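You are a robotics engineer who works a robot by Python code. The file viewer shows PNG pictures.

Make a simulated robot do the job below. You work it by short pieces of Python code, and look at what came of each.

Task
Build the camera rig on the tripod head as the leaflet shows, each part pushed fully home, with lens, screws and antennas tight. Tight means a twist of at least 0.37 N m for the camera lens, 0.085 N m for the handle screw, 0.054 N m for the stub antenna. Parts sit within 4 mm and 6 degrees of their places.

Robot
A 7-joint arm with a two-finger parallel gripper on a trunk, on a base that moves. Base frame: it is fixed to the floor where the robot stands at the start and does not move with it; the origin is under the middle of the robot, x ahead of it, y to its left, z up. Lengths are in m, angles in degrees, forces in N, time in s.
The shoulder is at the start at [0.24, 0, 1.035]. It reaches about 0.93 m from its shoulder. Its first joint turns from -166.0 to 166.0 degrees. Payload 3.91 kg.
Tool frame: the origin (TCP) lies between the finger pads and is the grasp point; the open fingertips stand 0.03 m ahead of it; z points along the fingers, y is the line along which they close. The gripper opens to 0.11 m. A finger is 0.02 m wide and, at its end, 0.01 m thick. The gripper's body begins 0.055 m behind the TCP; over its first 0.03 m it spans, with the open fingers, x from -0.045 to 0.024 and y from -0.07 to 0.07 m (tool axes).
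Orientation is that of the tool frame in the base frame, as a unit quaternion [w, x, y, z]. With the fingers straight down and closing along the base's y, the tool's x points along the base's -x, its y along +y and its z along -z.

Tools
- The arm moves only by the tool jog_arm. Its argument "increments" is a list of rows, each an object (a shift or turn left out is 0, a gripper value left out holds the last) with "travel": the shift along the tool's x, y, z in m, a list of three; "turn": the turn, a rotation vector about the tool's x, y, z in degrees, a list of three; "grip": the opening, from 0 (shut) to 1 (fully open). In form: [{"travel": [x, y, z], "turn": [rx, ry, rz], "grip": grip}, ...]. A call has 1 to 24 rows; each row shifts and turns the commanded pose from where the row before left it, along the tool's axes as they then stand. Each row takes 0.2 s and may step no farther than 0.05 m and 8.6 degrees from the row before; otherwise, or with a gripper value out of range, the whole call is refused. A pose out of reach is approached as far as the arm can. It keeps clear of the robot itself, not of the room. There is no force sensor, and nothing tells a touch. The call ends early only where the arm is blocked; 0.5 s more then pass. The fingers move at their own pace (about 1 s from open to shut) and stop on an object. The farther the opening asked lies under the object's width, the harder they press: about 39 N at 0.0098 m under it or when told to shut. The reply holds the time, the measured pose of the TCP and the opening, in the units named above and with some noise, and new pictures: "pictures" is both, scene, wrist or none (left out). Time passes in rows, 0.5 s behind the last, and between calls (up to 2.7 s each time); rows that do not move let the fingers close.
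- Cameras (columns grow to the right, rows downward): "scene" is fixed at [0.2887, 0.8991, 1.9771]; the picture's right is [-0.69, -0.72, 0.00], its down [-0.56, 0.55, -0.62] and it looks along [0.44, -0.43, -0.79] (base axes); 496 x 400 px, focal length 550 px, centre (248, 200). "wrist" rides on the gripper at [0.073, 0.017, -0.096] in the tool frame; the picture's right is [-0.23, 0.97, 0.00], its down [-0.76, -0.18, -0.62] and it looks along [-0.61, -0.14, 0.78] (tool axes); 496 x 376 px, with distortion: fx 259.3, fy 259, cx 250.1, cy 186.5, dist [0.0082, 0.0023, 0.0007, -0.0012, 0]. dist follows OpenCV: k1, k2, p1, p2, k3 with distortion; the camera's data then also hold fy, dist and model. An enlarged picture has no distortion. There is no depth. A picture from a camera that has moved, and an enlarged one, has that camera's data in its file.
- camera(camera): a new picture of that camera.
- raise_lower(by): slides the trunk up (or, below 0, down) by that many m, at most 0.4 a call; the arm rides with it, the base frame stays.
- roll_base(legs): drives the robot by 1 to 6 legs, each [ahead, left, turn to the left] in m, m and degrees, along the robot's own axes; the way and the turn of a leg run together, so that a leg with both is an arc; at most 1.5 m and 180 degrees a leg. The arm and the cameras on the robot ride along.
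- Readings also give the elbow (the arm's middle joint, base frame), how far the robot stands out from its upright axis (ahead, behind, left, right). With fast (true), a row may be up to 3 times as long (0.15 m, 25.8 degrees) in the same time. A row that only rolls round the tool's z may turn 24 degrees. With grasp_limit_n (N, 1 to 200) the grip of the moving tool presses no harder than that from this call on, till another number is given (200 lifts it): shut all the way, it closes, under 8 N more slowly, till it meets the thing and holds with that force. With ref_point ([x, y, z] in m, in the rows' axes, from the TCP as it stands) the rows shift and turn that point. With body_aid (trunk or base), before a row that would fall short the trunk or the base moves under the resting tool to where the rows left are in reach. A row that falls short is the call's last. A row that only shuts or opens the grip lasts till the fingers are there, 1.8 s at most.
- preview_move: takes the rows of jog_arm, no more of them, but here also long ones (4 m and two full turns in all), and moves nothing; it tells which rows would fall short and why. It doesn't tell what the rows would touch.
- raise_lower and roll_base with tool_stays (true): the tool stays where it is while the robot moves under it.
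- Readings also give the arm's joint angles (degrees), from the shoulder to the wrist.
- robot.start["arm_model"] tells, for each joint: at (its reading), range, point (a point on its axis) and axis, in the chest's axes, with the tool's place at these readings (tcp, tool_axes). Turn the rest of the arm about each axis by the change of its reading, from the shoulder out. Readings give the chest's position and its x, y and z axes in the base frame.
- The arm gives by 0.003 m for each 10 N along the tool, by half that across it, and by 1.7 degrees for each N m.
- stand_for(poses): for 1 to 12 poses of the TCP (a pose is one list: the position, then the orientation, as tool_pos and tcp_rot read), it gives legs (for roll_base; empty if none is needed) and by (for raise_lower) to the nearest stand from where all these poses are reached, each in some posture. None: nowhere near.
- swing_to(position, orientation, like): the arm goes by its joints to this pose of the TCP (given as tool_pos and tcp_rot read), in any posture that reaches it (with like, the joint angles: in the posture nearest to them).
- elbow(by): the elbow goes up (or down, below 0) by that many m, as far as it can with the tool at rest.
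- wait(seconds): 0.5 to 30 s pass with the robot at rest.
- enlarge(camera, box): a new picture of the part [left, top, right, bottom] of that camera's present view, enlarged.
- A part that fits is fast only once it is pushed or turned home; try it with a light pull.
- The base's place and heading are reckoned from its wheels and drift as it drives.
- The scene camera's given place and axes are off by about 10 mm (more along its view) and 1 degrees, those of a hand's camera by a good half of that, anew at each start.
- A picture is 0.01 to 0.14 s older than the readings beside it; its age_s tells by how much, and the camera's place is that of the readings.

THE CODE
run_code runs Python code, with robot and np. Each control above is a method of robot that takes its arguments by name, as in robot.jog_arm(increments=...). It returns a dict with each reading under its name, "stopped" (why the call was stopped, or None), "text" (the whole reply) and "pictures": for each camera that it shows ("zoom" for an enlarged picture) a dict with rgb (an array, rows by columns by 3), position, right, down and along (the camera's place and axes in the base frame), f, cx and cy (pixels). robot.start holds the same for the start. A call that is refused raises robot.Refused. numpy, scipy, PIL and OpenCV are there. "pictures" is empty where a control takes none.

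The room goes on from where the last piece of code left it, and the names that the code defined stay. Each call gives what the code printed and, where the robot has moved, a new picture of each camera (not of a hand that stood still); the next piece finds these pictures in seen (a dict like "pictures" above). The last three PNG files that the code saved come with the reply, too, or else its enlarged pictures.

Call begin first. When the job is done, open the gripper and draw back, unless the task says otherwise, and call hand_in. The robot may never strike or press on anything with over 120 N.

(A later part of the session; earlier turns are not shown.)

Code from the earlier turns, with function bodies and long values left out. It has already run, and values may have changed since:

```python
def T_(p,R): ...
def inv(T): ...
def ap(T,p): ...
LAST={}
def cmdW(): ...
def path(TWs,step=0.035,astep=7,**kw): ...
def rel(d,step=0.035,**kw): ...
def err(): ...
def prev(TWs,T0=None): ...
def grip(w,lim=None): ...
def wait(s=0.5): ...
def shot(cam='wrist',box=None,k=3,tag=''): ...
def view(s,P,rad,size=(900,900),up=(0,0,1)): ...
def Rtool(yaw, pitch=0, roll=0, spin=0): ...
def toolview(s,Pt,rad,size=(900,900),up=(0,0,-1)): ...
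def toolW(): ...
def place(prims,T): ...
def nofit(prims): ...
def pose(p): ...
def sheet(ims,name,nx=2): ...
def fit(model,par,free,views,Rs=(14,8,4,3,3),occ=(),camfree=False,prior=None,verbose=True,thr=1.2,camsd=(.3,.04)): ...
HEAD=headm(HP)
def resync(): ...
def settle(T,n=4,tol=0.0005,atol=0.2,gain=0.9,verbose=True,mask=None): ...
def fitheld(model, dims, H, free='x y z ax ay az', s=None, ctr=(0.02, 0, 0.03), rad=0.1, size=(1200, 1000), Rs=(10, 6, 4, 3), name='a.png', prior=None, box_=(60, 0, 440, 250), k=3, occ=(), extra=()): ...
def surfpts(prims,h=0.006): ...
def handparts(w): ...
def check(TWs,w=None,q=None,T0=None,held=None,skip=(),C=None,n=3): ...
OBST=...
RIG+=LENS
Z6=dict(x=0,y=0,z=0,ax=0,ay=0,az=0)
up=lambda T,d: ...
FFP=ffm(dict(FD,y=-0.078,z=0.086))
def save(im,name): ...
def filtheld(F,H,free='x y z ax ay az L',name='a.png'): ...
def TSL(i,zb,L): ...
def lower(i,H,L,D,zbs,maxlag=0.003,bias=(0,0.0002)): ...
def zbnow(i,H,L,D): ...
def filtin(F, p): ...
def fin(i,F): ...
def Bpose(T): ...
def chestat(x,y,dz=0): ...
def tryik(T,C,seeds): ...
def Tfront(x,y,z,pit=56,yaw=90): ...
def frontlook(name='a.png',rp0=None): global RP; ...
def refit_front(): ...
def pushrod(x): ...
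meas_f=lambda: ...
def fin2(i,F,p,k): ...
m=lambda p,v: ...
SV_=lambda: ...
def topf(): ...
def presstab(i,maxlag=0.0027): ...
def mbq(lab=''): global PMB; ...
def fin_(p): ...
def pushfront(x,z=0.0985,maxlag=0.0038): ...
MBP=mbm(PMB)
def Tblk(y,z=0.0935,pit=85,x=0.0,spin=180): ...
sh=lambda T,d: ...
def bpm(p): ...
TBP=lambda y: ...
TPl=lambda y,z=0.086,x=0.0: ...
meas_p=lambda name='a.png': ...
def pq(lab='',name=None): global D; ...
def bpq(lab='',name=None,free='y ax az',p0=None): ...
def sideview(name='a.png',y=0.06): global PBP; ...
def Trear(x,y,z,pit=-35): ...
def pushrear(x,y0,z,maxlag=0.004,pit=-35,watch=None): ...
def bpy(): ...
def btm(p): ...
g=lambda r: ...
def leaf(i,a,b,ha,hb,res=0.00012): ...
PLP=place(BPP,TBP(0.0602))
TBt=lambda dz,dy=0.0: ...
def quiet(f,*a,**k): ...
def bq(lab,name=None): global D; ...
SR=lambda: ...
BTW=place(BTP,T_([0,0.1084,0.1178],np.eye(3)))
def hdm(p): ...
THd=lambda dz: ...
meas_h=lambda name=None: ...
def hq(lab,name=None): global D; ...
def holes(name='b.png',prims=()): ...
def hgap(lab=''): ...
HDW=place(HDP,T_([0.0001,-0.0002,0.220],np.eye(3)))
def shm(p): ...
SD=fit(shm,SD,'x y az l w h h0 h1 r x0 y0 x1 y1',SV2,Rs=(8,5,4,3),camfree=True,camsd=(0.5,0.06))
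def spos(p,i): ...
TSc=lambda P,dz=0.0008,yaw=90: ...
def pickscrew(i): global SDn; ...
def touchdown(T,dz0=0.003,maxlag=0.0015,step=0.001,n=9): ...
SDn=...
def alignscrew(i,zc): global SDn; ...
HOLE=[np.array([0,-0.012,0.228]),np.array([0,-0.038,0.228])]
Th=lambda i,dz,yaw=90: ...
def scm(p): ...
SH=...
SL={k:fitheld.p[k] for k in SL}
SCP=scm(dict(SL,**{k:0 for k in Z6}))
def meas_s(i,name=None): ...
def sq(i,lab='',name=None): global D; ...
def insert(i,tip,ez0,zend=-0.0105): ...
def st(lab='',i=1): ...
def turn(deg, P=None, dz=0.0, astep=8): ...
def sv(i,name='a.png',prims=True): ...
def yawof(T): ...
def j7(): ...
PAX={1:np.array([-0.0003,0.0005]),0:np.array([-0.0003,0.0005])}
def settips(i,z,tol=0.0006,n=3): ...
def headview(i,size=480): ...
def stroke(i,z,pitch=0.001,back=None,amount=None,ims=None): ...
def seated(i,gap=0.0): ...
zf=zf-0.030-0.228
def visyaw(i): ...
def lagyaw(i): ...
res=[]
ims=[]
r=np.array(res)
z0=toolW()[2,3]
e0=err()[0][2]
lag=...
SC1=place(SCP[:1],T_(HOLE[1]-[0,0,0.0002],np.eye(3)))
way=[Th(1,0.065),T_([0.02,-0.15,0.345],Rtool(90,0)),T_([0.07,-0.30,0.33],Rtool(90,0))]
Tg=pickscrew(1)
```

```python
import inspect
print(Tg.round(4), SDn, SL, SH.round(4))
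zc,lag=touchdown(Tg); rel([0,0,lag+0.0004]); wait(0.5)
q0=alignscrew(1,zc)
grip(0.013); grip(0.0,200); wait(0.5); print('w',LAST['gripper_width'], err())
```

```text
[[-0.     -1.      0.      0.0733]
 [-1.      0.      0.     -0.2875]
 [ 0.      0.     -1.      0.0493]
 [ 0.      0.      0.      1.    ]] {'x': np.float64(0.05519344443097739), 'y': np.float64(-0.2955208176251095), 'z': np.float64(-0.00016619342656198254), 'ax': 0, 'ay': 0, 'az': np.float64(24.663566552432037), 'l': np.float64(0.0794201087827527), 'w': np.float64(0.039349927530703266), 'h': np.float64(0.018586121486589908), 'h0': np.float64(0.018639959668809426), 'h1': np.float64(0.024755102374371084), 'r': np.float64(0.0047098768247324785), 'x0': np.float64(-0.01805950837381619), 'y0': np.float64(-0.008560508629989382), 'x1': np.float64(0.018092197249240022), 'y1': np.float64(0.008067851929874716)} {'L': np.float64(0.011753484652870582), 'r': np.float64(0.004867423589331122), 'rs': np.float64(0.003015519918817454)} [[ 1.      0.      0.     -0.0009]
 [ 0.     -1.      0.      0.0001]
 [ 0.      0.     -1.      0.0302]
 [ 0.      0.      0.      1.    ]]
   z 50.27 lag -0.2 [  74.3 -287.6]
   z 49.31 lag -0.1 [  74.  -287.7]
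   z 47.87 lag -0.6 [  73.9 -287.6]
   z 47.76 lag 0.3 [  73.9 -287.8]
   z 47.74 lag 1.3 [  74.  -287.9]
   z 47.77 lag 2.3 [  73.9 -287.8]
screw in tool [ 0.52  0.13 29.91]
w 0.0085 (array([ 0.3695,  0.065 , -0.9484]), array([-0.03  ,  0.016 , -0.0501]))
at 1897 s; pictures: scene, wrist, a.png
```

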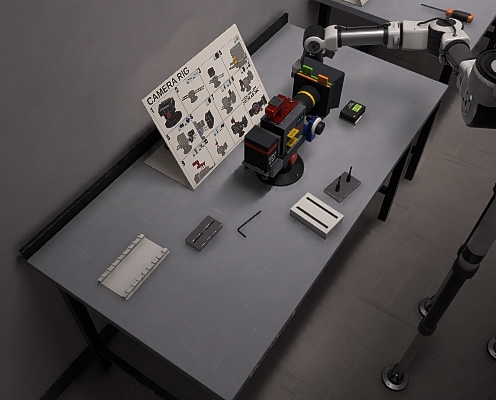

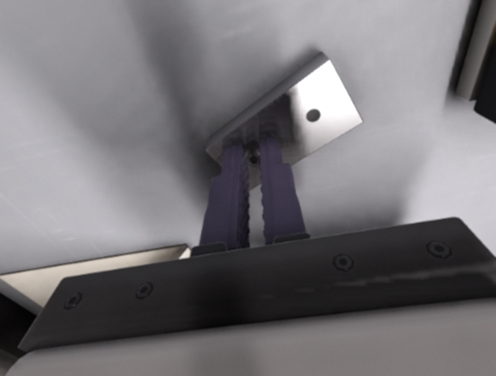

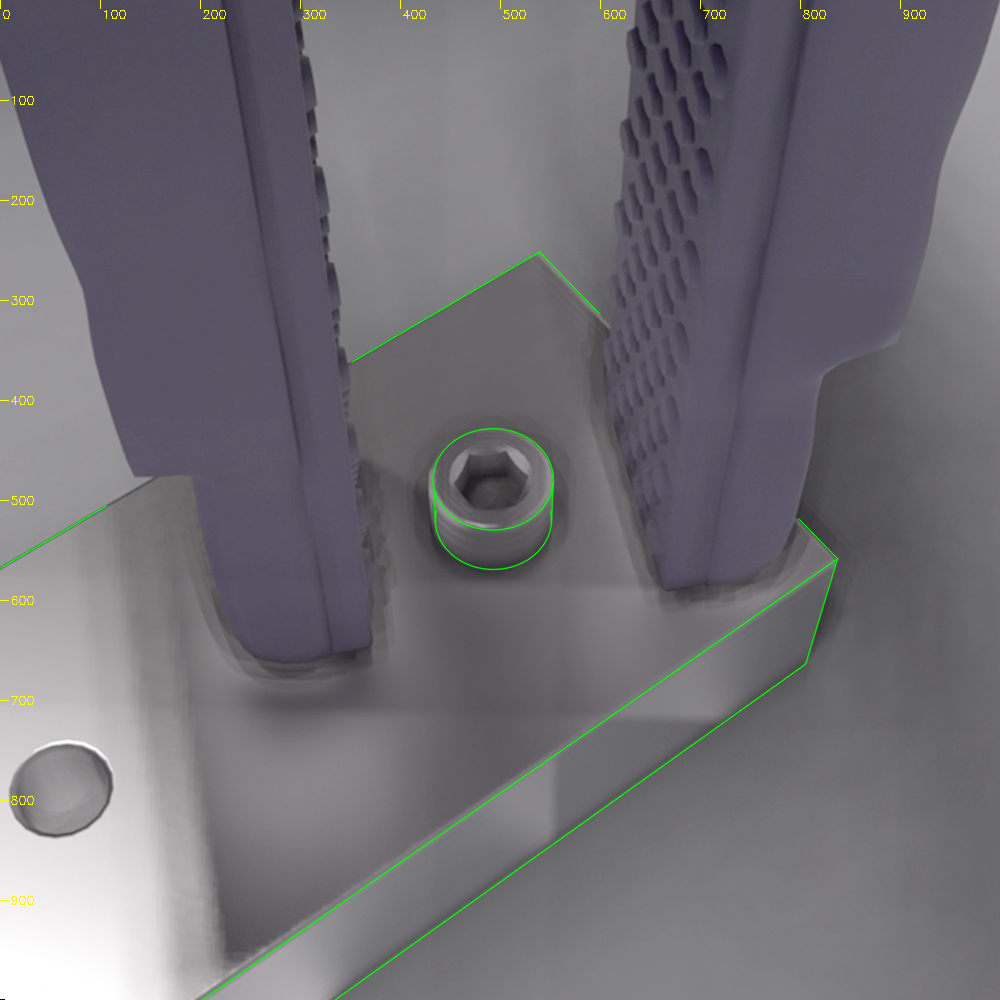

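```python
for k in range(4): rel([0,0,0.005],0.003); 
wait(0.5); print(err(), LAST['gripper_width'])
rel([0,0,0.03],0.01); wait(0.5)
SH=T_([q0[0],0,0.0302],np.diag([1,-1,-1.]))
SH=fitheld(scm,SL,SH,free='x y',ctr=(0,0,0.036),rad=0.016,size=(700,700),box_=(215,115,290,180),k=6,Rs=(14,8,5,3),prior={'x':1.5,'y':0.5})
print(SH.round(4)); HSC=place(SCP,SH)
print(list(OBST.keys()))
C=cmdW()
W1=[T_([C[0,3],C[1,3],0.20],Rtool(90,0)),T_([C[0,3],C[1,3],0.35],Rtool(90,0)),T_([0,-0.1,0.35],Rtool(90,0)),Th(0,0.085)]
print(prev(W1)); print(check(W1,0.0085,held=surfpts(HSC)))
for yaw in (45,55,65,70,90,110,115,125,135):
    print(yaw,[check([Th(0,dz,yaw)],w,n=1) for dz,w in ((0.001,0.0085),(0.001,0.014))])
```

```text
(array([ 0.4622, -0.6575,  0.7036]), array([-0.0267, -0.0071, -0.0468])) 0.0085
fit n [74] med px 0.52 x=0.16(0.02) y=-0.08(0.02)
[[ 1.      0.      0.      0.0007]
 [ 0.     -1.      0.      0.0001]
 [ 0.      0.     -1.      0.0302]
 [ 0.      0.      0.      1.    ]]
['table', 'wall', 'leaflet', 'head', 'rods', 'body', 'filters', 'ants', 'receiver', 'screws', 'cardholder', 'rack', 'cards', 'lens', 'ff', 'matte', 'plate', 'battery', 'handle', 'screw1']
every row is in reach
  -> [ 0.073 -0.287  0.2  ] [62, 90, -88, 90, 90, -92, -62] margin 23 | body-matte 18; arm-matte 24; held-screws 50
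  -> [ 0.073 -0.287  0.35 ] [60, 101, -77, 84, 100, -103, -64] margin 12 | fingers-matte 53; body-matte 55; held-matte 62
  -> [ 0.   -0.1   0.35] [52, 103, -75, 106, 107, -100, -33] margin 12 | arm-handle 182; arm-matte 193; arm-screw1 213
  -> [ 0.    -0.012  0.343] [41, 104, -78, 104, 107, -98, -24] margin 15 | held-handle 24; fingers-handle 29; arm-handle 146
0.017687907537660065
  -> [ 0.    -0.012  0.259] [41, 93, -81, 109, 95, -98, 23] margin 17 | fingers-lens -17
  -> [ 0.    -0.012  0.259] [41, 93, -81, 109, 95, -98, 23] margin 17 | fingers-lens -17
45 [np.float64(-0.017296701871966955), np.float64(-0.017308217721970096)]
  -> [ 0.    -0.012  0.259] [41, 93, -81, 109, 95, -97, 13] margin 18 | fingers-lens -16
  -> [ 0.    -0.012  0.259] [41, 93, -81, 109, 95, -97, 13] margin 18 | fingers-lens -17
55 [np.float64(-0.015752772947843635), np.float64(-0.016903167943876182)]
  -> [ 0.    -0.012  0.259] [41, 93, -81, 109, 96, -97, 3] margin 18 | fingers-lens -17
  -> [ 0.    -0.012  0.259] [41, 93, -81, 109, 96, -97, 3] margin 18 | fingers-lens -17
65 [np.float64(-0.017397340191607796), np.float64(-0.017320575419962563)]
  -> [ 0.    -0.012  0.259] [41, 93, -81, 109, 96, -97, -2] margin 18 | fingers-lens -17
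  -> [ 0.    -0.012  0.259] [41, 93, -81, 109, 96, -97, -2] margin 18 | fingers-lens -17
70 [np.float64(-0.016694694433416243), np.float64(-0.0173665289358632)]
  -> [ 0.    -0.012  0.259] [41, 93, -82, 109, 96, -97, -22] margin 18 | fingers-lens -17
  -> [ 0.    -0.012  0.259] [41, 93, -82, 109, 96, -97, -22] margin 18 | fingers-lens -17
90 [np.float64(-0.017034526589668725), np.float64(-0.017035631681543942)]
  -> [ 0.    -0.012  0.259] [41, 93, -82, 109, 96, -97, -42] margin 18 | fingers-lens -17
  -> [ 0.    -0.012  0.259] [41, 93, -82, 109, 96, -97, -42] margin 18 | fingers-lens -17
110 [np.float64(-0.017254140454024597), np.float64(-0.01743678345932502)]
  -> [ 0.    -0.012  0.259] [41, 94, -82, 109, 96, -97, -47] margin 18 | fingers-lens -16
  -> [ 0.    -0.012  0.259] [41, 94, -82, 109, 96, -97, -47] margin 18 | fingers-lens -17
115 [np.float64(-0.016426132777805608), np.float64(-0.016505918338773032)]
  -> [ 0.    -0.012  0.259] [41, 94, -82, 109, 96, -97, -57] margin 18 | fingers-lens -17
  -> [ 0.    -0.012  0.259] [41, 94, -82, 109, 96, -97, -57] margin 18 | fingers-lens -17
125 [np.float64(-0.017047738994713624), np.float64(-0.016803874047699632)]
  -> [ 0.    -0.012  0.259] [41, 94, -82, 109, 96, -96, -67] margin 19 | fingers-lens -17
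  -> [ 0.    -0.012  0.259] [41, 94, -82, 109, 96, -96, -67] margin 19 | fingers-lens -17
135 [np.float64(-0.017389588880941997), np.float64(-0.016995021039791586)]
at 1902 s; pictures: scene, wrist, a.png
```

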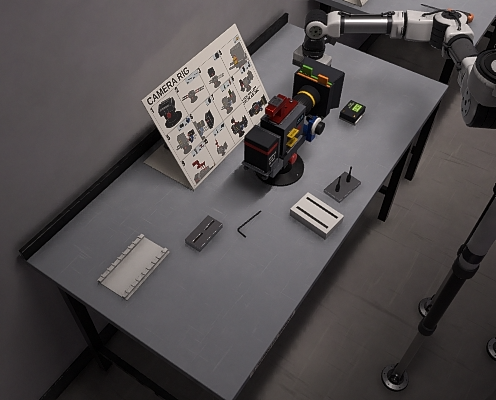

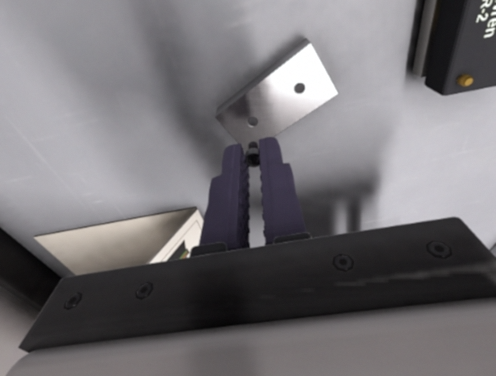

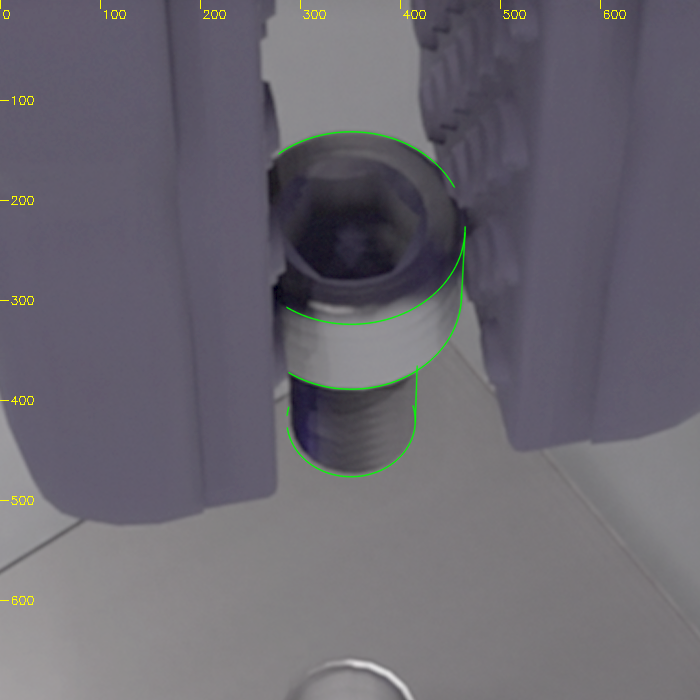

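```python
path(W1); wait(0.5)
path([Th(0,0.06)],0.01); wait(0.5); print(err())
print(OBST['handle'])
hp=handparts(0.014) if callable(handparts) else handparts
print(type(hp), {k:(np.shape(v),np.min(v,0).round(4),np.max(v,0).round(4)) for k,v in hp.items()} if isinstance(hp,dict) else hp)
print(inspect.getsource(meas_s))
```

```text
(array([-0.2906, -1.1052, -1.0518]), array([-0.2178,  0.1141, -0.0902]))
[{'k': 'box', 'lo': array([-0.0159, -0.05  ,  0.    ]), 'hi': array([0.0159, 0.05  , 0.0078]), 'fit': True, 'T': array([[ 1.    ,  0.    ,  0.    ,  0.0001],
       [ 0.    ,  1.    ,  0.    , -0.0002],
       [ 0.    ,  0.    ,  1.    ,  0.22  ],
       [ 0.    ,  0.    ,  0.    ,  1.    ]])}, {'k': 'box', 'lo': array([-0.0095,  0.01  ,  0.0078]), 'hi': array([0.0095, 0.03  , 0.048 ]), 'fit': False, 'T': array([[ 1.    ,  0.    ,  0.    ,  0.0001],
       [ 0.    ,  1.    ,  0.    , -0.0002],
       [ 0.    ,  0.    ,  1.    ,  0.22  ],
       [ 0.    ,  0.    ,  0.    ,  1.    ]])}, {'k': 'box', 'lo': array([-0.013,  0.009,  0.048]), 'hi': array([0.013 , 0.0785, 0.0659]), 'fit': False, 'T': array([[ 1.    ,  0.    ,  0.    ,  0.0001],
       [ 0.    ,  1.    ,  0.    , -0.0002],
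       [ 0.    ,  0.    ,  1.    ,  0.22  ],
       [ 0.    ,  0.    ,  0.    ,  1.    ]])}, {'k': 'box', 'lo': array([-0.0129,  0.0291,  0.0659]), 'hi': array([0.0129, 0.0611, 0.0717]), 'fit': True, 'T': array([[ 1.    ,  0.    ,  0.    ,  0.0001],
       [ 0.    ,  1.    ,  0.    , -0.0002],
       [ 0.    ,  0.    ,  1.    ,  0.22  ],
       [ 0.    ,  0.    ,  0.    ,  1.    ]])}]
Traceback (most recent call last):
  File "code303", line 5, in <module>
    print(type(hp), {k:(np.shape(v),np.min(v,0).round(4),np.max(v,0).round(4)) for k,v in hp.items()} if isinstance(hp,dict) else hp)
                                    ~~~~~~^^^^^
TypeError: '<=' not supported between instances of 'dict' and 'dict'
at 1908 s; pictures: scene, wrist
```

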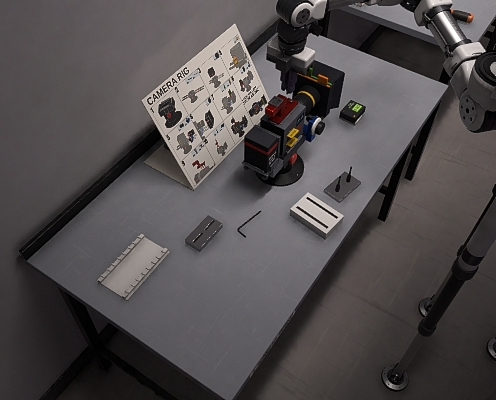

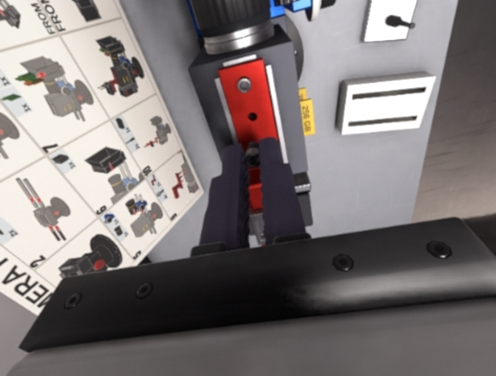

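```python
for k,v in hp.items():
    print(k,[(p['k'],p.get('lo',0),p.get('hi',0)) for p in v])
def bdist(P,prims):
    d=np.full(len(P),9.)
    for p in prims:
        if p['k']!='box': continue
        Q=ap(inv(p['T']),P); q=np.maximum(p['lo']-Q,Q-p['hi']); d=np.minimum(d,np.linalg.norm(np.maximum(q,0),axis=1)+np.minimum(q.max(1),0))
    return d
def dense(prims,h=0.0012):
    out=[]
    for p in prims:
        if p['k']!='box': continue
        lo,hi=p['lo'],p['hi']; ax=[np.linspace(lo[i],hi[i],max(2,int((hi[i]-lo[i])/h)+1)) for i in range(3)]
        for i in range(3):
            for v in (lo[i],hi[i]):
                a=list(ax); a[i]=np.array([v]); G=np.stack(np.meshgrid(*a),-1).reshape(-1,3); out.append(ap(p['T'],G))
    return np.vstack(out)
for w in (0.0085,0.013,0.016):
    F=dense(handparts(w)['fingers'])
    print(w,[(yaw,round(bdist(ap(Th(0,0.0017,yaw),F),OBST['handle'][1:]).min()*1e3,1)) for yaw in (90,75,70,65,60,55,105,110,115,120)])
```

```text
fingers [('box', array([-0.01  , -0.0175,  0.012 ]), array([ 0.01 , -0.007,  0.03 ])), ('box', array([-0.011, -0.024, -0.02 ]), array([ 0.011, -0.007,  0.012])), ('box', array([-0.013, -0.029, -0.055]), array([ 0.013, -0.007, -0.02 ])), ('box', array([-0.01 ,  0.007,  0.012]), array([0.01  , 0.0175, 0.03  ])), ('box', array([-0.011,  0.007, -0.02 ]), array([0.011, 0.024, 0.012])), ('box', array([-0.013,  0.007, -0.055]), array([ 0.013,  0.029, -0.02 ]))]
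body [('box', array([-0.024, -0.062, -0.115]), array([ 0.024,  0.062, -0.055])), ('box', array([-0.048, -0.022, -0.13 ]), array([-0.024,  0.022, -0.07 ])), ('cyl', 0, 0)]
cam [('box', array([ 0.066, -0.004, -0.132]), array([ 0.108,  0.04 , -0.088])), ('cyl', 0, 0)]
0.0085 [(90, np.float64(7.8)), (75, np.float64(3.8)), (70, np.float64(2.2)), (65, np.float64(0.5)), (60, np.float64(-0.9)), (55, np.float64(-2.1)), (105, np.float64(3.7)), (110, np.float64(2.1)), (115, np.float64(0.5)), (120, np.float64(-1.1))]
0.013 [(90, np.float64(7.8)), (75, np.float64(3.8)), (70, np.float64(2.2)), (65, np.float64(0.6)), (60, np.float64(-1.0)), (55, np.float64(-2.0)), (105, np.float64(3.7)), (110, np.float64(2.1)), (115, np.float64(0.6)), (120, np.float64(-1.0))]
0.016 [(90, np.float64(7.8)), (75, np.float64(3.8)), (70, np.float64(2.1)), (65, np.float64(0.5)), (60, np.float64(-0.8)), (55, np.float64(-2.1)), (105, np.float64(3.7)), (110, np.float64(2.1)), (115, np.float64(0.5)), (120, np.float64(-1.0))]
at 1908 s; pictures: none, as the robot has not moved
```

```python
path([Th(0,0.024)],0.008); wait(0.5); settle(Th(0,0.024),2,0.0007,0.25,verbose=False)
SH=fitheld(scm,SL,SH,free='x y',ctr=(0,0,0.036),rad=0.016,size=(700,700),box_=(215,115,290,180),k=6,Rs=(14,8,5,3),prior={'x':0.5,'y':0.3},name='b.png')
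print(SH[:3,3].round(4)); HSC=place(SCP,SH)
tip=sq(0,'start','a.png')
```

```text
fit n [78] med px 0.93 x=-0.04(0.02) y=0.05(0.02)
[0.0006 0.     0.0302]
start tip [ 0.16 -1.17 11.69] D [-0.1  0.9 -0.3] | err [ 0.7 -1.1 -1. ] tilt [ 0.1  -0.29  0.4 ] w 0.0085
at 1912 s; pictures: scene, wrist, b.png, a.png
```

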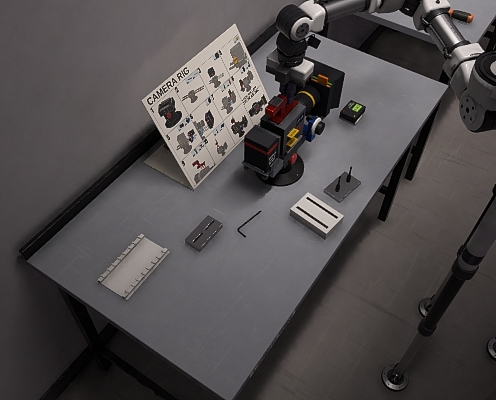

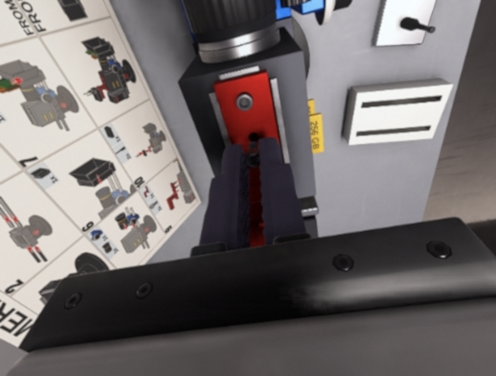

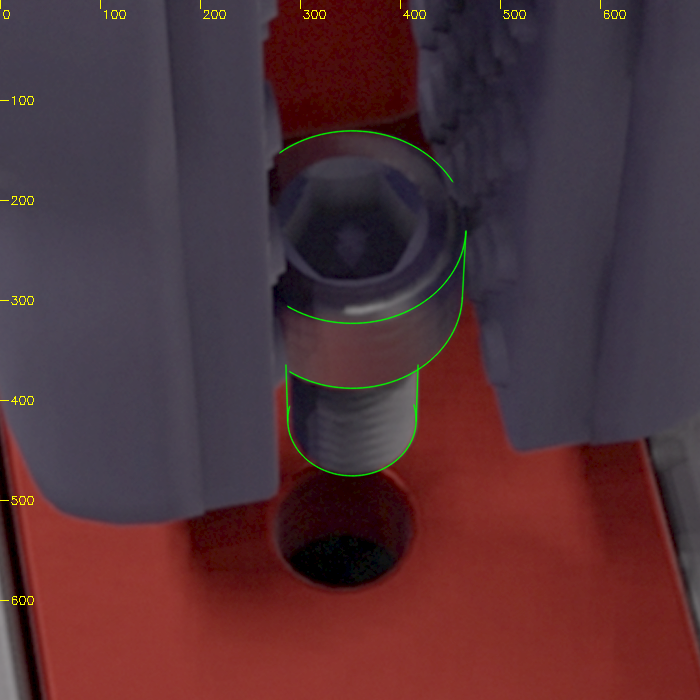

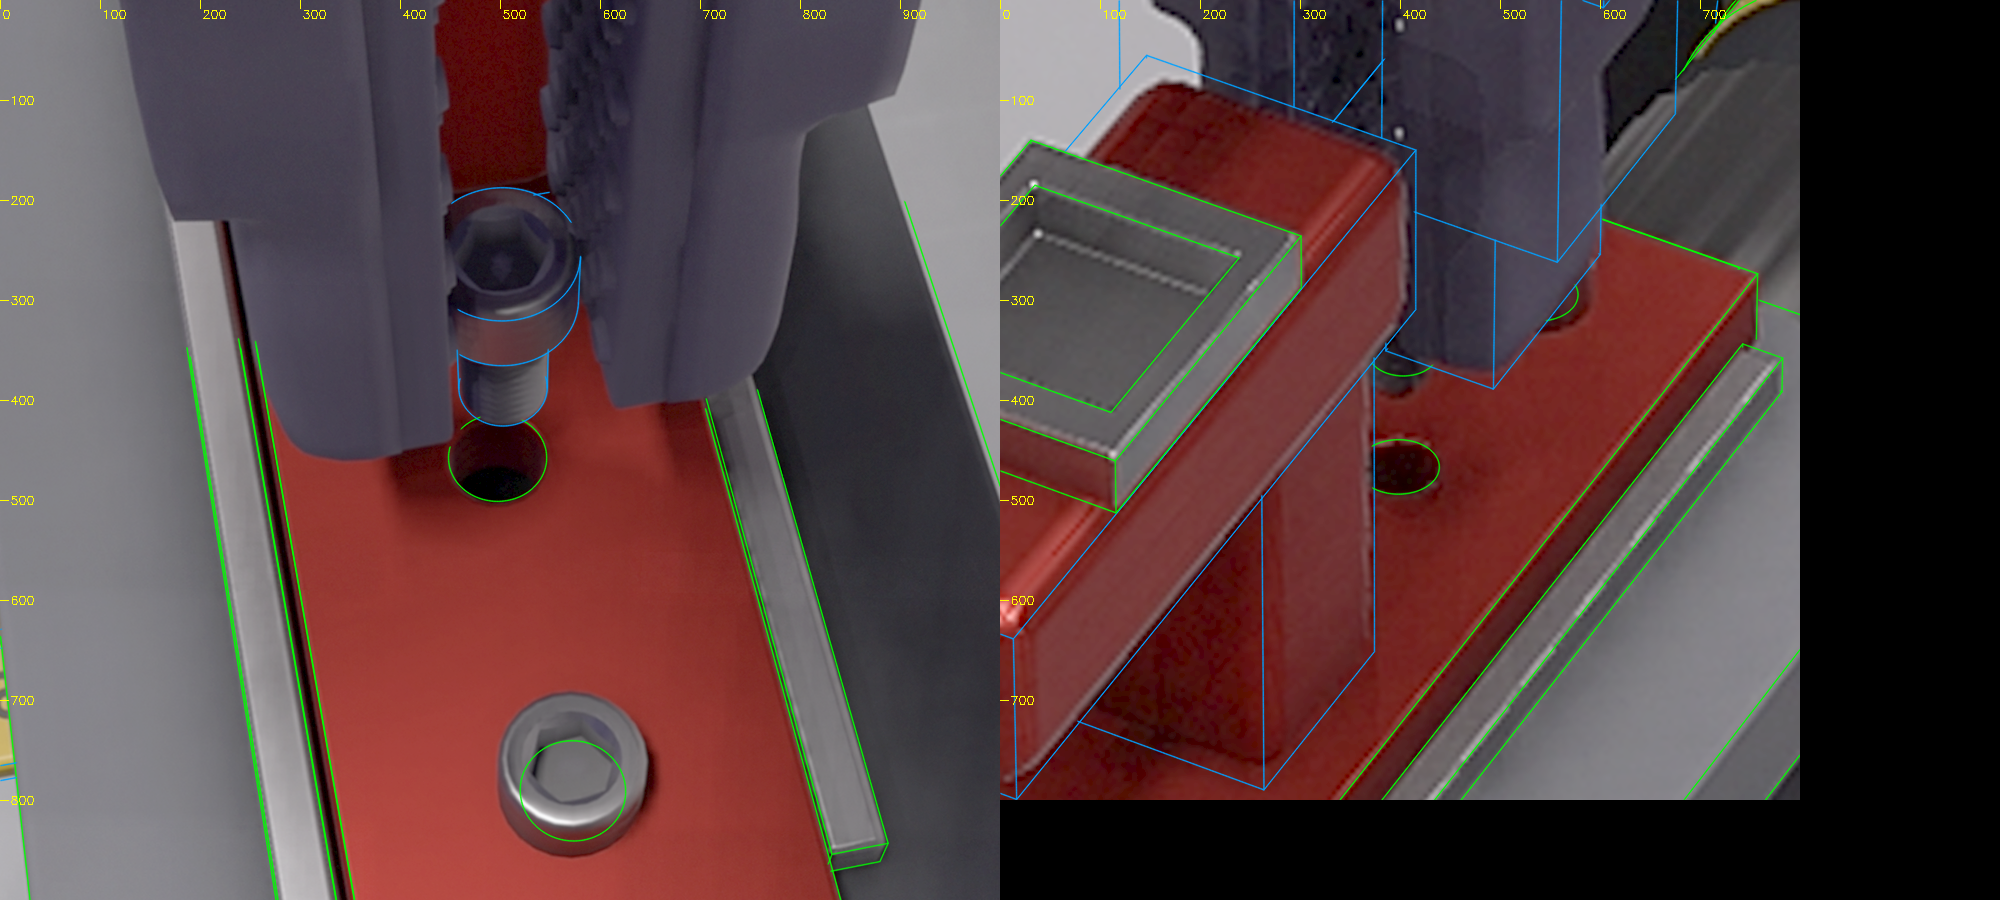

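```python
for k in range(6):
    e=np.array([0,0,0.003])-tip
    if np.abs(e[:2]).max()<0.0003 and abs(e[2])<0.0008: break
    rel(e*[0.7,0.7,0.8],0.004); wait(0.5); tip=sq(0,str(k),'a.png')
ez0=err()[0][2]; print('ez0',ez0)
def insert(i,tip,ez0,zend=-0.0105):
    for k in range(14):
        off=np.hypot(tip[0],tip[1]); lat=tip[2]>-0.004
        dz=-0.0015 if (tip[2]>0.0025 or tip[2]<-0.001 or off<0.0007) else 0
        rel([-0.5*tip[0]*(abs(tip[0])>0.00025)*lat,-0.5*tip[1]*(abs(tip[1])>0.00025)*lat,dz],0.003); wait(0.5); tip=sq(i,str(k),'a.png'); st('   ',i)
        if err()[0][2]-ez0>1.7 or tip[2]<zend: print('stop'); break
    return tip
tip=insert(0,tip,ez0)
```

```text
0 tip [-0.44 -0.28  5.89] D [ 0.2  0.7 -0.9] | err [ 0.6 -1.2 -0.5] tilt [ 0.15 -0.25  0.45] w 0.0085
1 tip [-0.99  0.56  4.01] D [-0.   0.8 -1. ] | err [-0.5 -0.5 -0.2] tilt [ 0.13 -0.28  0.38] w 0.0085
2 tip [-0.41 -0.33  2.94] D [ 0.   0.3 -0.6] | err [-0.6 -1.5 -0. ] tilt [ 0.11 -0.35  0.39] w 0.0085
3 tip [0.36 0.2  3.19] D [ 0.2  0.9 -0.6] | err [ 0.1 -0.5  0.2] tilt [ 0.1  -0.36  0.43] w 0.0085
4 tip [ 1.22 -0.02  0.35] D [-0.1 -0.4  0.3] | err [ 1.  -2.  -1.6] tilt [ 0.14 -0.22  0.37] w 0.0085
5 tip [0.   0.53 5.15] D [ 0.1 -0.1 -0.8] | err [ 0.8 -1.1 -0.1] tilt [ 0.15 -0.27  0.42] w 0.0085
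ez0 -0.06067583661617526
0 tip [ 0.3  -0.46  3.44] D [-0.6  1.1 -0.6] | err [ 0.3 -0.6 -0.1] tilt [ 0.12 -0.31  0.38] w 0.0085
    tips [-0.25  1.03 14.79] yaw 90.4 err [ 0.3 -0.6 -0.1] [-0.19 -0.14  0.17] w 0.0085 J [41, 102, -85, 108, 103, -91, -24]
1 tip [ 0.24  0.1  -0.4 ] D [-0.7  0.8  0.4] | err [ 0.3 -0.6 -1.4] tilt [ 0.12 -0.33  0.37] w 0.0085
    tips [-0.43  1.33 11.98] yaw 90.4 err [ 0.3 -0.6 -1.4] [-0.19 -0.16  0.16] w 0.0085 J [41, 102, -85, 108, 103, -91, -24]
2 tip [ 0.22 -0.06 -0.8 ] D [-0.3  0.7  0.8] | err [ 0.7 -0.9  0.1] tilt [ 0.13 -0.33  0.33] w 0.0085
    tips [ 0.01  1.05 11.92] yaw 90.3 err [ 0.7 -0.9  0.1] [-0.19 -0.16  0.12] w 0.0085 J [41, 102, -85, 108, 102, -91, -24]
3 tip [-0.19  1.05 -0.87] D [-0.5  0.3 -1. ] | err [ 0.1 -0.1 -0.3] tilt [-0.   -0.32  0.32] w 0.0085
    tips [-0.65  1.74 10.09] yaw 90.3 err [ 0.1 -0.1 -0.3] [-0.32 -0.15  0.11] w 0.0085 J [41, 102, -85, 108, 102, -91, -23]
4 tip [-0.32  0.96 -0.67] D [-0.3  0.3 -1.2] | err [ 0.1  0.3 -0.2] tilt [ 0.08 -0.35  0.39] w 0.0085
    tips [-0.57  1.68 10.12] yaw 90.4 err [ 0.1  0.3 -0.2] [-0.23 -0.18  0.17] w 0.0085 J [41, 102, -85, 108, 102, -91, -24]
5 tip [ 0.38 -1.07 -0.76] D [-0.3  1.4 -1. ] | err [ 0.7 -0.1 -0.1] tilt [ 0.08 -0.3   0.4 ] w 0.0085
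    tips [ 0.11  0.72 10.24] yaw 90.4 err [ 0.7 -0.1 -0.1] [-0.24 -0.13  0.19] w 0.0085 J [41, 102, -85, 108, 102, -91, -24]
6 tip [-1.01 -0.72 -2.11] D [-0.5  0.6 -1.6] | err [-0.7 -1.1 -2.1] tilt [ 0.09 -0.29  0.42] w 0.0085
    tips [-1.48  0.35  8.29] yaw 90.4 err [-0.7 -1.1 -2.1] [-0.22 -0.12  0.21] w 0.0085 J [41, 102, -85, 108, 102, -91, -23]
7 tip [-1.04 -0.25 -3.65] D [-0.1  0.7 -0.6] | err [-0.8 -0.9 -1.1] tilt [ 0.08 -0.29  0.43] w 0.0085
    tips [-1.08  0.91  7.75] yaw 90.4 err [-0.8 -0.9 -1.1] [-0.23 -0.12  0.22] w 0.0085 J [41, 102, -85, 108, 102, -91, -23]
8 tip [-0.24 -0.43 -3.87] D [-0.3  1.5 -1.5] | err [-0.7 -0.3 -0.8] tilt [ 0.08 -0.29  0.43] w 0.0085
    tips [-0.46  1.44  6.58] yaw 90.4 err [-0.7 -0.3 -0.8] [-0.23 -0.12  0.22] w 0.0085 J [41, 101, -85, 108, 102, -91, -23]
9 tip [-0.19 -0.77 -5.22] D [-0.4  0.7 -0.4] | err [-0.8 -1.5  0.5] tilt [-0.11 -0.18  0.38] w 0.0085
    tips [-0.55  0.4   6.33] yaw 90.4 err [-0.8 -1.5  0.5] [-0.42 -0.01  0.17] w 0.0085 J [41, 101, -86, 108, 102, -91, -23]
10 tip [-0.2  -0.77 -5.14] D [-0.3  0.6 -0.6] | err [-0.6 -1.7  1.9] tilt [-0.01 -0.15  0.44] w 0.0085
    tips [-0.44  0.28  6.24] yaw 90.4 err [-0.6 -1.7  1.9] [-0.33  0.02  0.23] w 0.0085 J [41, 101, -86, 108, 102, -91, -24]
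stop
at 1929 s; pictures: scene, wrist, a.png
```

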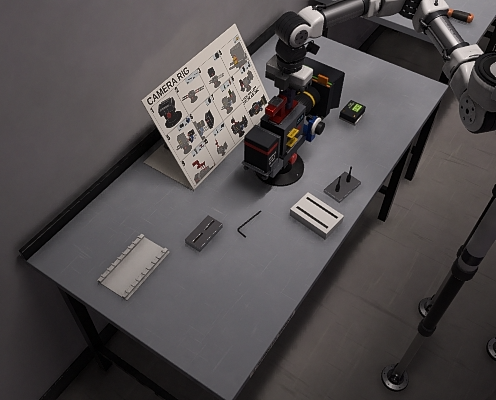

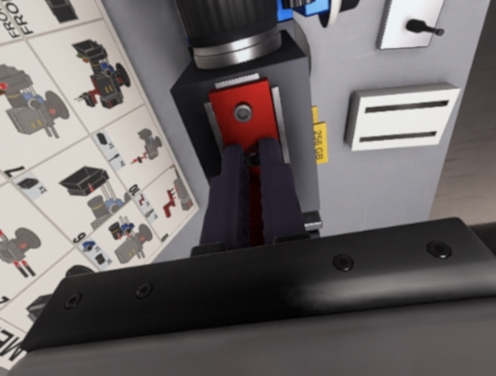

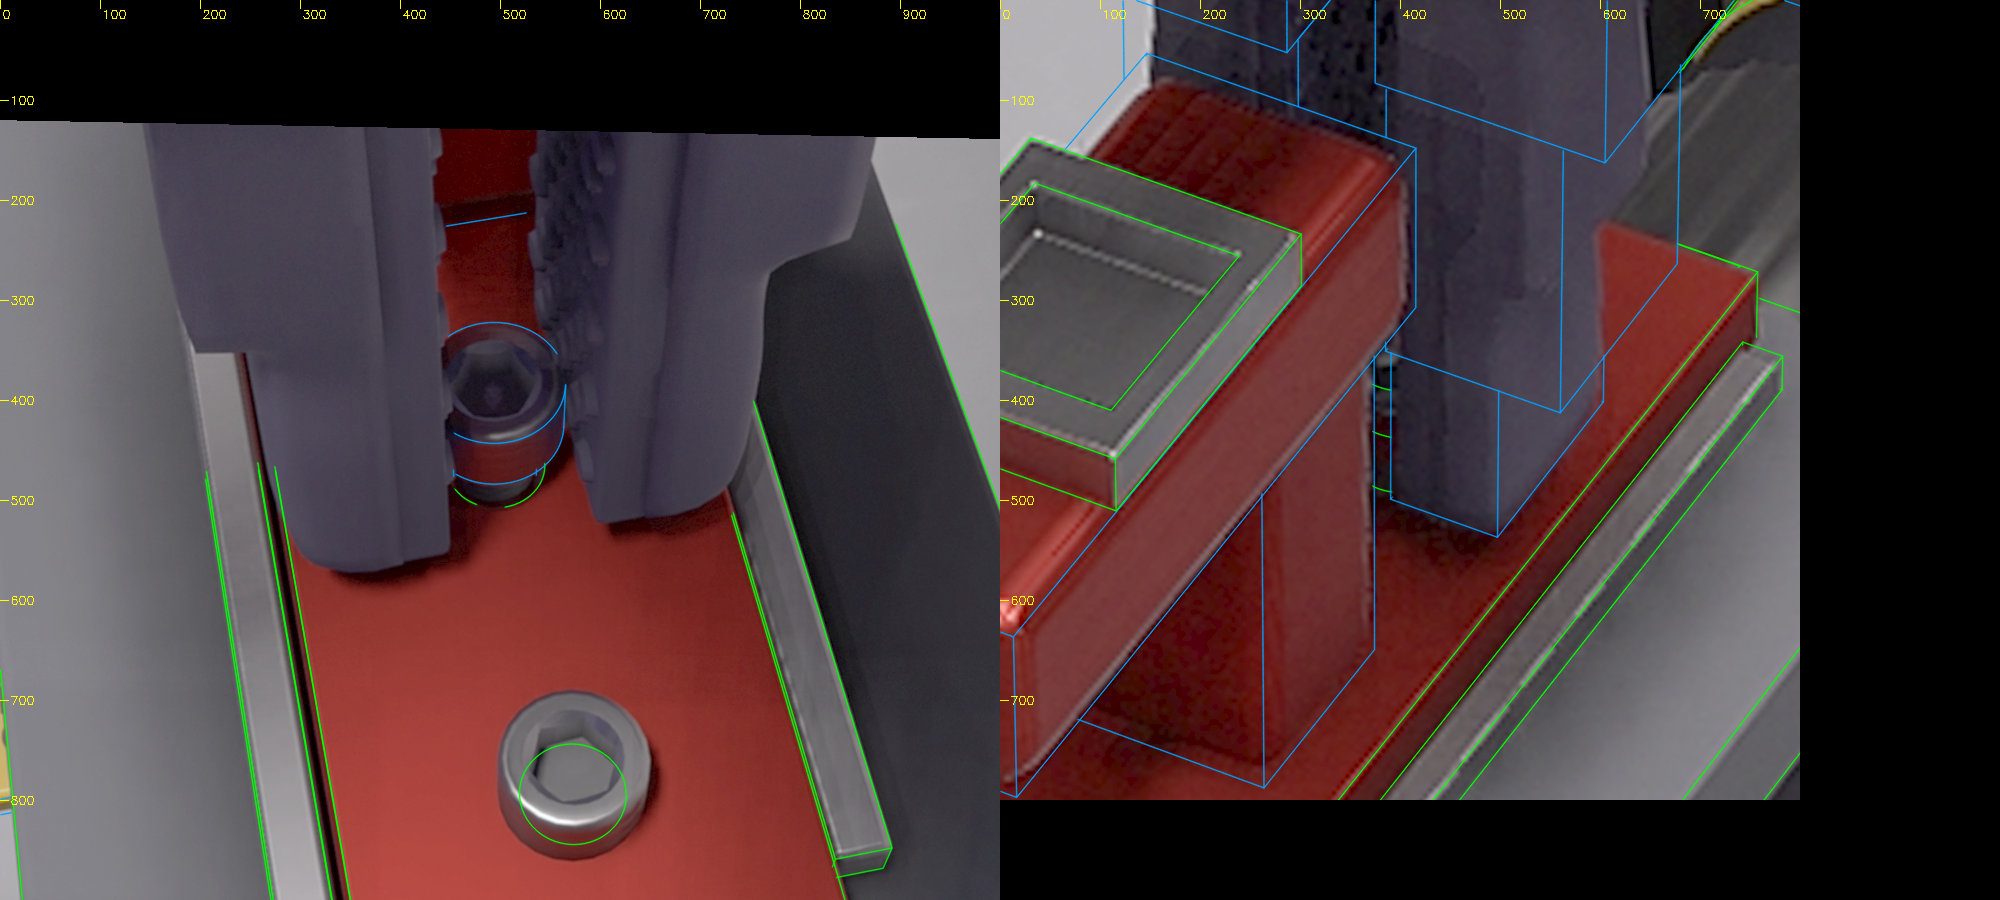

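```python
def axisP(): return ap(cmdW(),[SH[0,3],0,0.03])
rel([0,-0.0008,0],0.002); wait(0.5); st('pre',0)
ims=[headview(0)]
turn(-17,axisP()); wait(0.5); st('back',0); ims.append(headview(0))
rel([0,0,-0.0005],0.002); wait(0.5); st('press',0)
turn(35,axisP(),-0.0001); wait(0.5); st('cw',0); ims.append(headview(0))
sheet(ims,'b.png'); sv(0)
```

```text
pre tips [-0.45  0.26  6.29] yaw 90.4 err [-0.7 -0.9  1.9] [-0.28 -0.03  0.23] w 0.0085 J [41, 101, -86, 108, 102, -91, -24]
back tips [-0.59  1.08  6.37] yaw 107.4 err [-0.5 -0.2  2. ] [0.02 0.14 0.23] w 0.0082 J [41, 99, -85, 108, 101, -92, -40]
press tips [-0.5   0.95  6.38] yaw 107.4 err [-0.5 -0.4  2.5] [0.05 0.11 0.2 ] w 0.0082 J [41, 99, -85, 108, 101, -92, -40]
cw tips [-0.39  1.45  6.28] yaw 72.3 err [-0.6  0.1  2.5] [0.07 0.27 0.1 ] w 0.0082 J [41, 103, -87, 108, 103, -89, -6]
at 1934 s; pictures: scene, wrist, b.png, a.png
```

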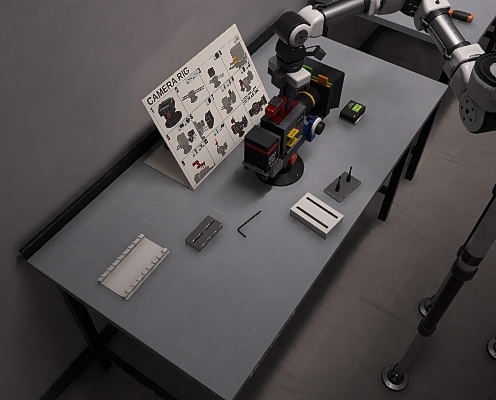

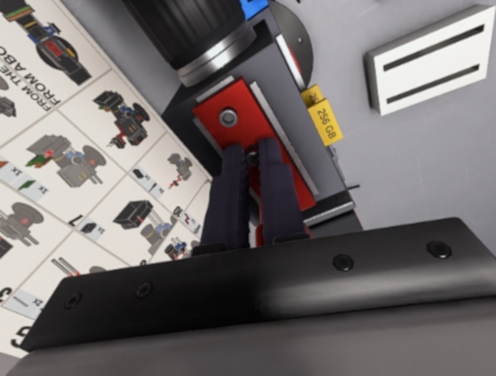

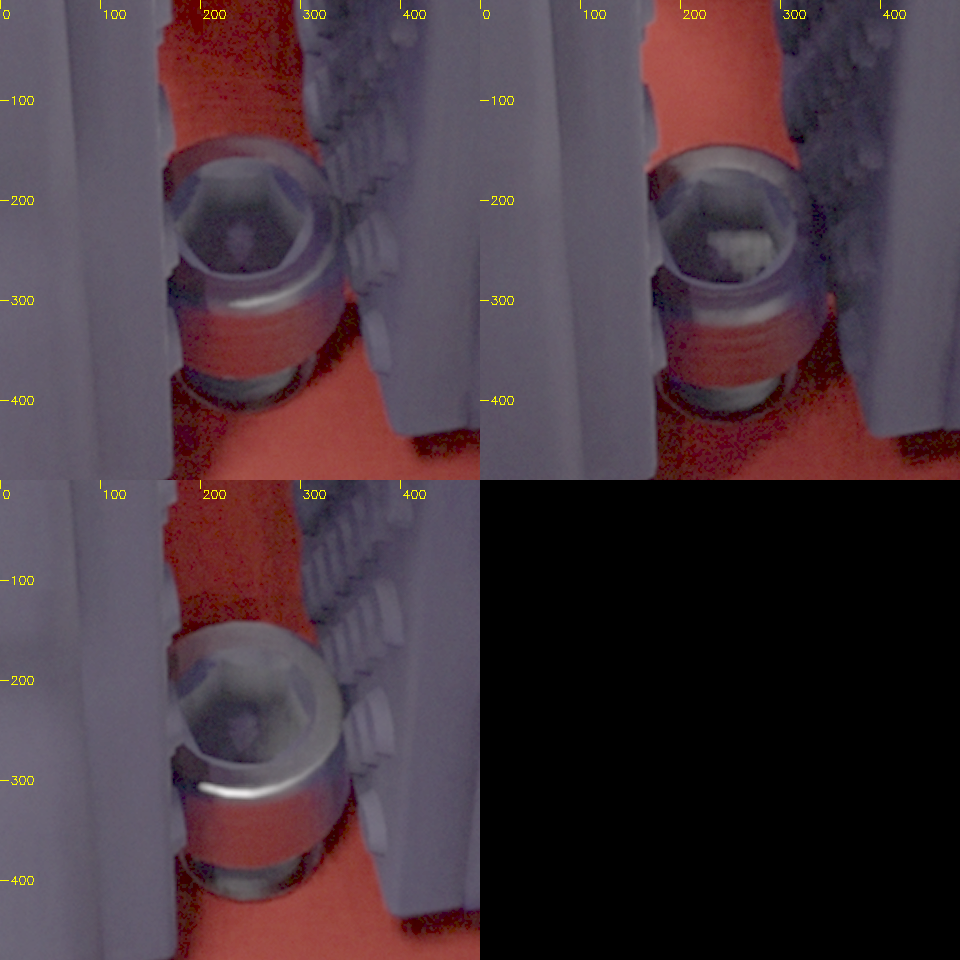

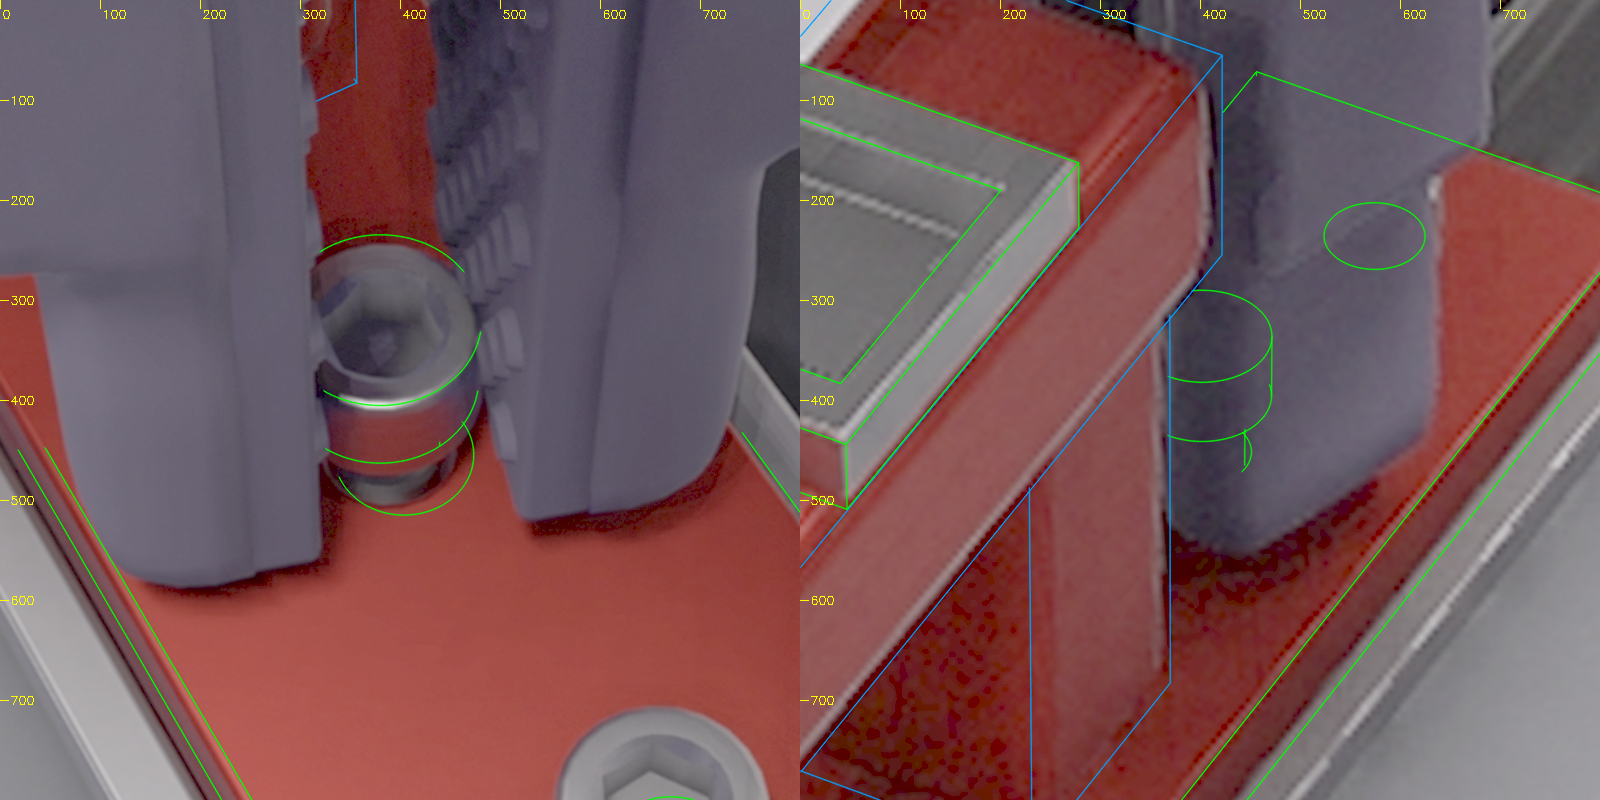

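```python
for k in range(4):
    rel([0,0,0.001],0.002); wait(0.5); st('pull',0)
```

```text
pull tips [-0.26  1.3   6.27] yaw 72.3 err [-0.5 -0.   1.5] [0.08 0.31 0.07] w 0.0082 J [41, 103, -87, 108, 103, -89, -6]
pull tips [-0.33  1.36  6.24] yaw 72.3 err [-0.5  0.1  0.5] [0.03 0.37 0.07] w 0.0082 J [41, 103, -87, 108, 103, -89, -6]
pull tips [-0.05  1.11  5.95] yaw 72.3 err [-0.2 -0.2 -0.8] [0.   0.4  0.07] w 0.0082 J [41, 103, -87, 108, 103, -89, -6]
pull tips [-0.3   0.6   6.13] yaw 72.3 err [-0.5 -0.8 -1.6] [0.16 0.34 0.06] w 0.0082 J [42, 103, -86, 108, 103, -89, -6]
at 1937 s; pictures: scene, wrist
```

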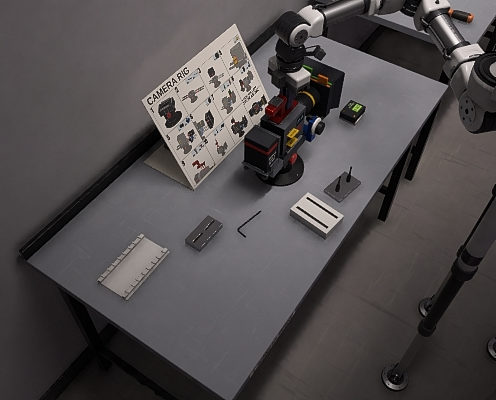

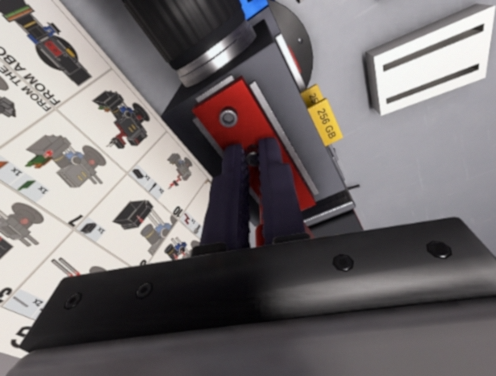

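```python
rel([0,0,0.0015],0.002); wait(0.5); st('pull',0)
e=err()[0][2]
rel([0,0,e/1e3],0.002); wait(0.5); st('neutral',0); print(PAX)
save(headview(0),'a.png')
```

```text
pull tips [-0.6   0.85  6.28] yaw 72.3 err [-0.8 -0.5 -3. ] [0.17 0.39 0.1 ] w 0.0082 J [42, 103, -86, 108, 103, -89, -6]
neutral tips [-0.78  1.04  6.53] yaw 72.3 err [-1.  -0.2  0.2] [0.03 0.26 0.08] w 0.0082 J [41, 103, -86, 108, 103, -89, -6]
{1: array([-0.0003,  0.0005]), 0: array([-0.0003,  0.0005])}
at 1939 s; pictures: scene, wrist, a.png
```

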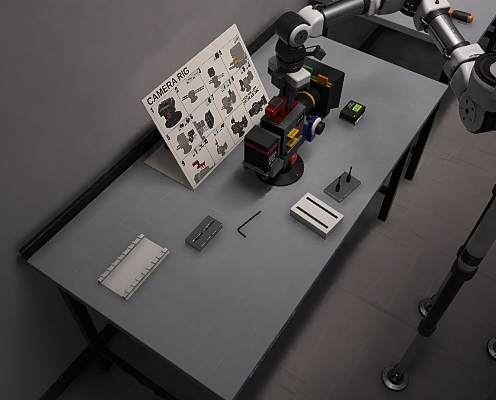

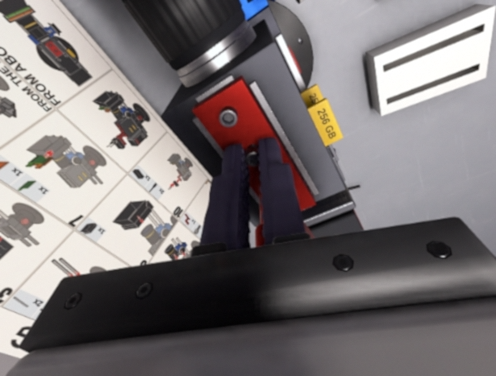

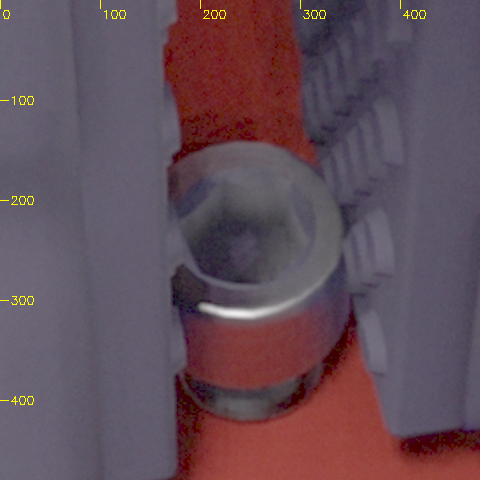

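```python
OFFX=0.003
def Ts_(yaw,z,i=0):
    R=Rtool(yaw,0); return T_(HOLE[i]+np.r_[PAX[i],z]-R@np.array([-OFFX,0,0.03]),R)
F=dense(handparts(0.016)['fingers'])
print([(yaw,round(bdist(ap(Ts_(yaw,0.0017),F),OBST['handle'][1:]).min()*1e3,1)) for yaw in (90,66,114)])
def goabs(T,tol=0.0006,n=2):
    # go to T, then trim the command so that the measured pose gets there
    path([T],0.006,8.4); wait(0.5)
    for k in range(n):
        M=toolW(); e=ap(T,[0,0,0.03])-ap(M,[0,0,0.03])
        if np.abs(e).max()<tol: break
        rel(0.7*e,0.003); wait(0.5)
    return ap(T,[0,0,0.03])-ap(toolW(),[0,0,0.03])
def short(z,A=24,ims=None,i=0):
    grip(0.016)
    C=cmdW(); y0=np.degrees(np.arctan2(-C[1,0],-C[0,0])); n=max(1,int(np.ceil(abs(90+A-y0)/8)))
    path([Ts_(y0+(90+A-y0)*k/n,z) for k in range(1,n+1)],0.006,8.4)
    e=goabs(Ts_(90+A,z))
    grip(0.0,200); wait(0.5); w0=LAST['gripper_width']; p0=(ap(toolW(),[-OFFX,0,0.03])-HOLE[i])*1e3
    if ims is not None: ims.append(hv())
    turn(2*A,ap(cmdW(),[-OFFX,0,0.03]),-0.001*2*A/360); wait(0.5)
    p1=(ap(toolW(),[-OFFX,0,0.03])-HOLE[i])*1e3; ee,a=err()
    if ims is not None: ims.append(hv())
    print('e',(e*1e3).round(1),'closed',p0.round(1),w0,'-> turned',p1.round(1),'err',ee.round(1),a.round(2),'w',LAST['gripper_width'],'J',np.round(LAST['joint angles']).astype(int).tolist())
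def hv(size=400):
    s=shot('wrist',box=[220,125,285,190],k=6); v,T=toolview(s,(-OFFX,0,0.024),0.011,(size,size)); return v.draw(0.4)
grip(0.016); wait(0.5); resync()
goabs(Ts_(72.3,0.003)); st('set',0)
ims=[]; NS=0
for k in range(3): short(0.003,24,ims); NS+=1
sheet(ims,'b.png'); sv(0,prims=False)
```

```text
[(90, np.float64(10.3)), (66, np.float64(3.5)), (114, np.float64(3.1))]
set tips [-1.7  -2.38  2.6 ] yaw 72.2 err [-0.1  0.1 -0.8] [ 0.33 -0.1  -0.07] w 0.0165 J [42, 103, -87, 108, 103, -88, -6]
e [ 0.1 -0.5  0.4] closed [-0.7  0.8  2.6] 0.0086 -> turned [-0.6  1.   2.9] err [-0.3  0.4  0. ] [ 0.18  0.09 -0.16] w 0.0086 J [42, 104, -88, 108, 104, -88, 0]
e [-0.4  0.1 -0.1] closed [-0.3  0.2  3.1] 0.0088 -> turned [0.4 0.6 3.6] err [ 0.7 -0.3 -0.1] [-0.05  0.06 -0.07] w 0.0088 J [42, 103, -88, 108, 104, -88, 0]
e [0.1 0.1 0.9] closed [-0.3  0.4  2.1] 0.0085 -> turned [-0.2  0.7  2.3] err [ 1.5 -0.6  0.2] [-0.02 -0.34 -0.36] w 0.0085 J [42, 103, -87, 109, 103, -88, 1]
at 1967 s; pictures: scene, wrist, b.png, a.png
```

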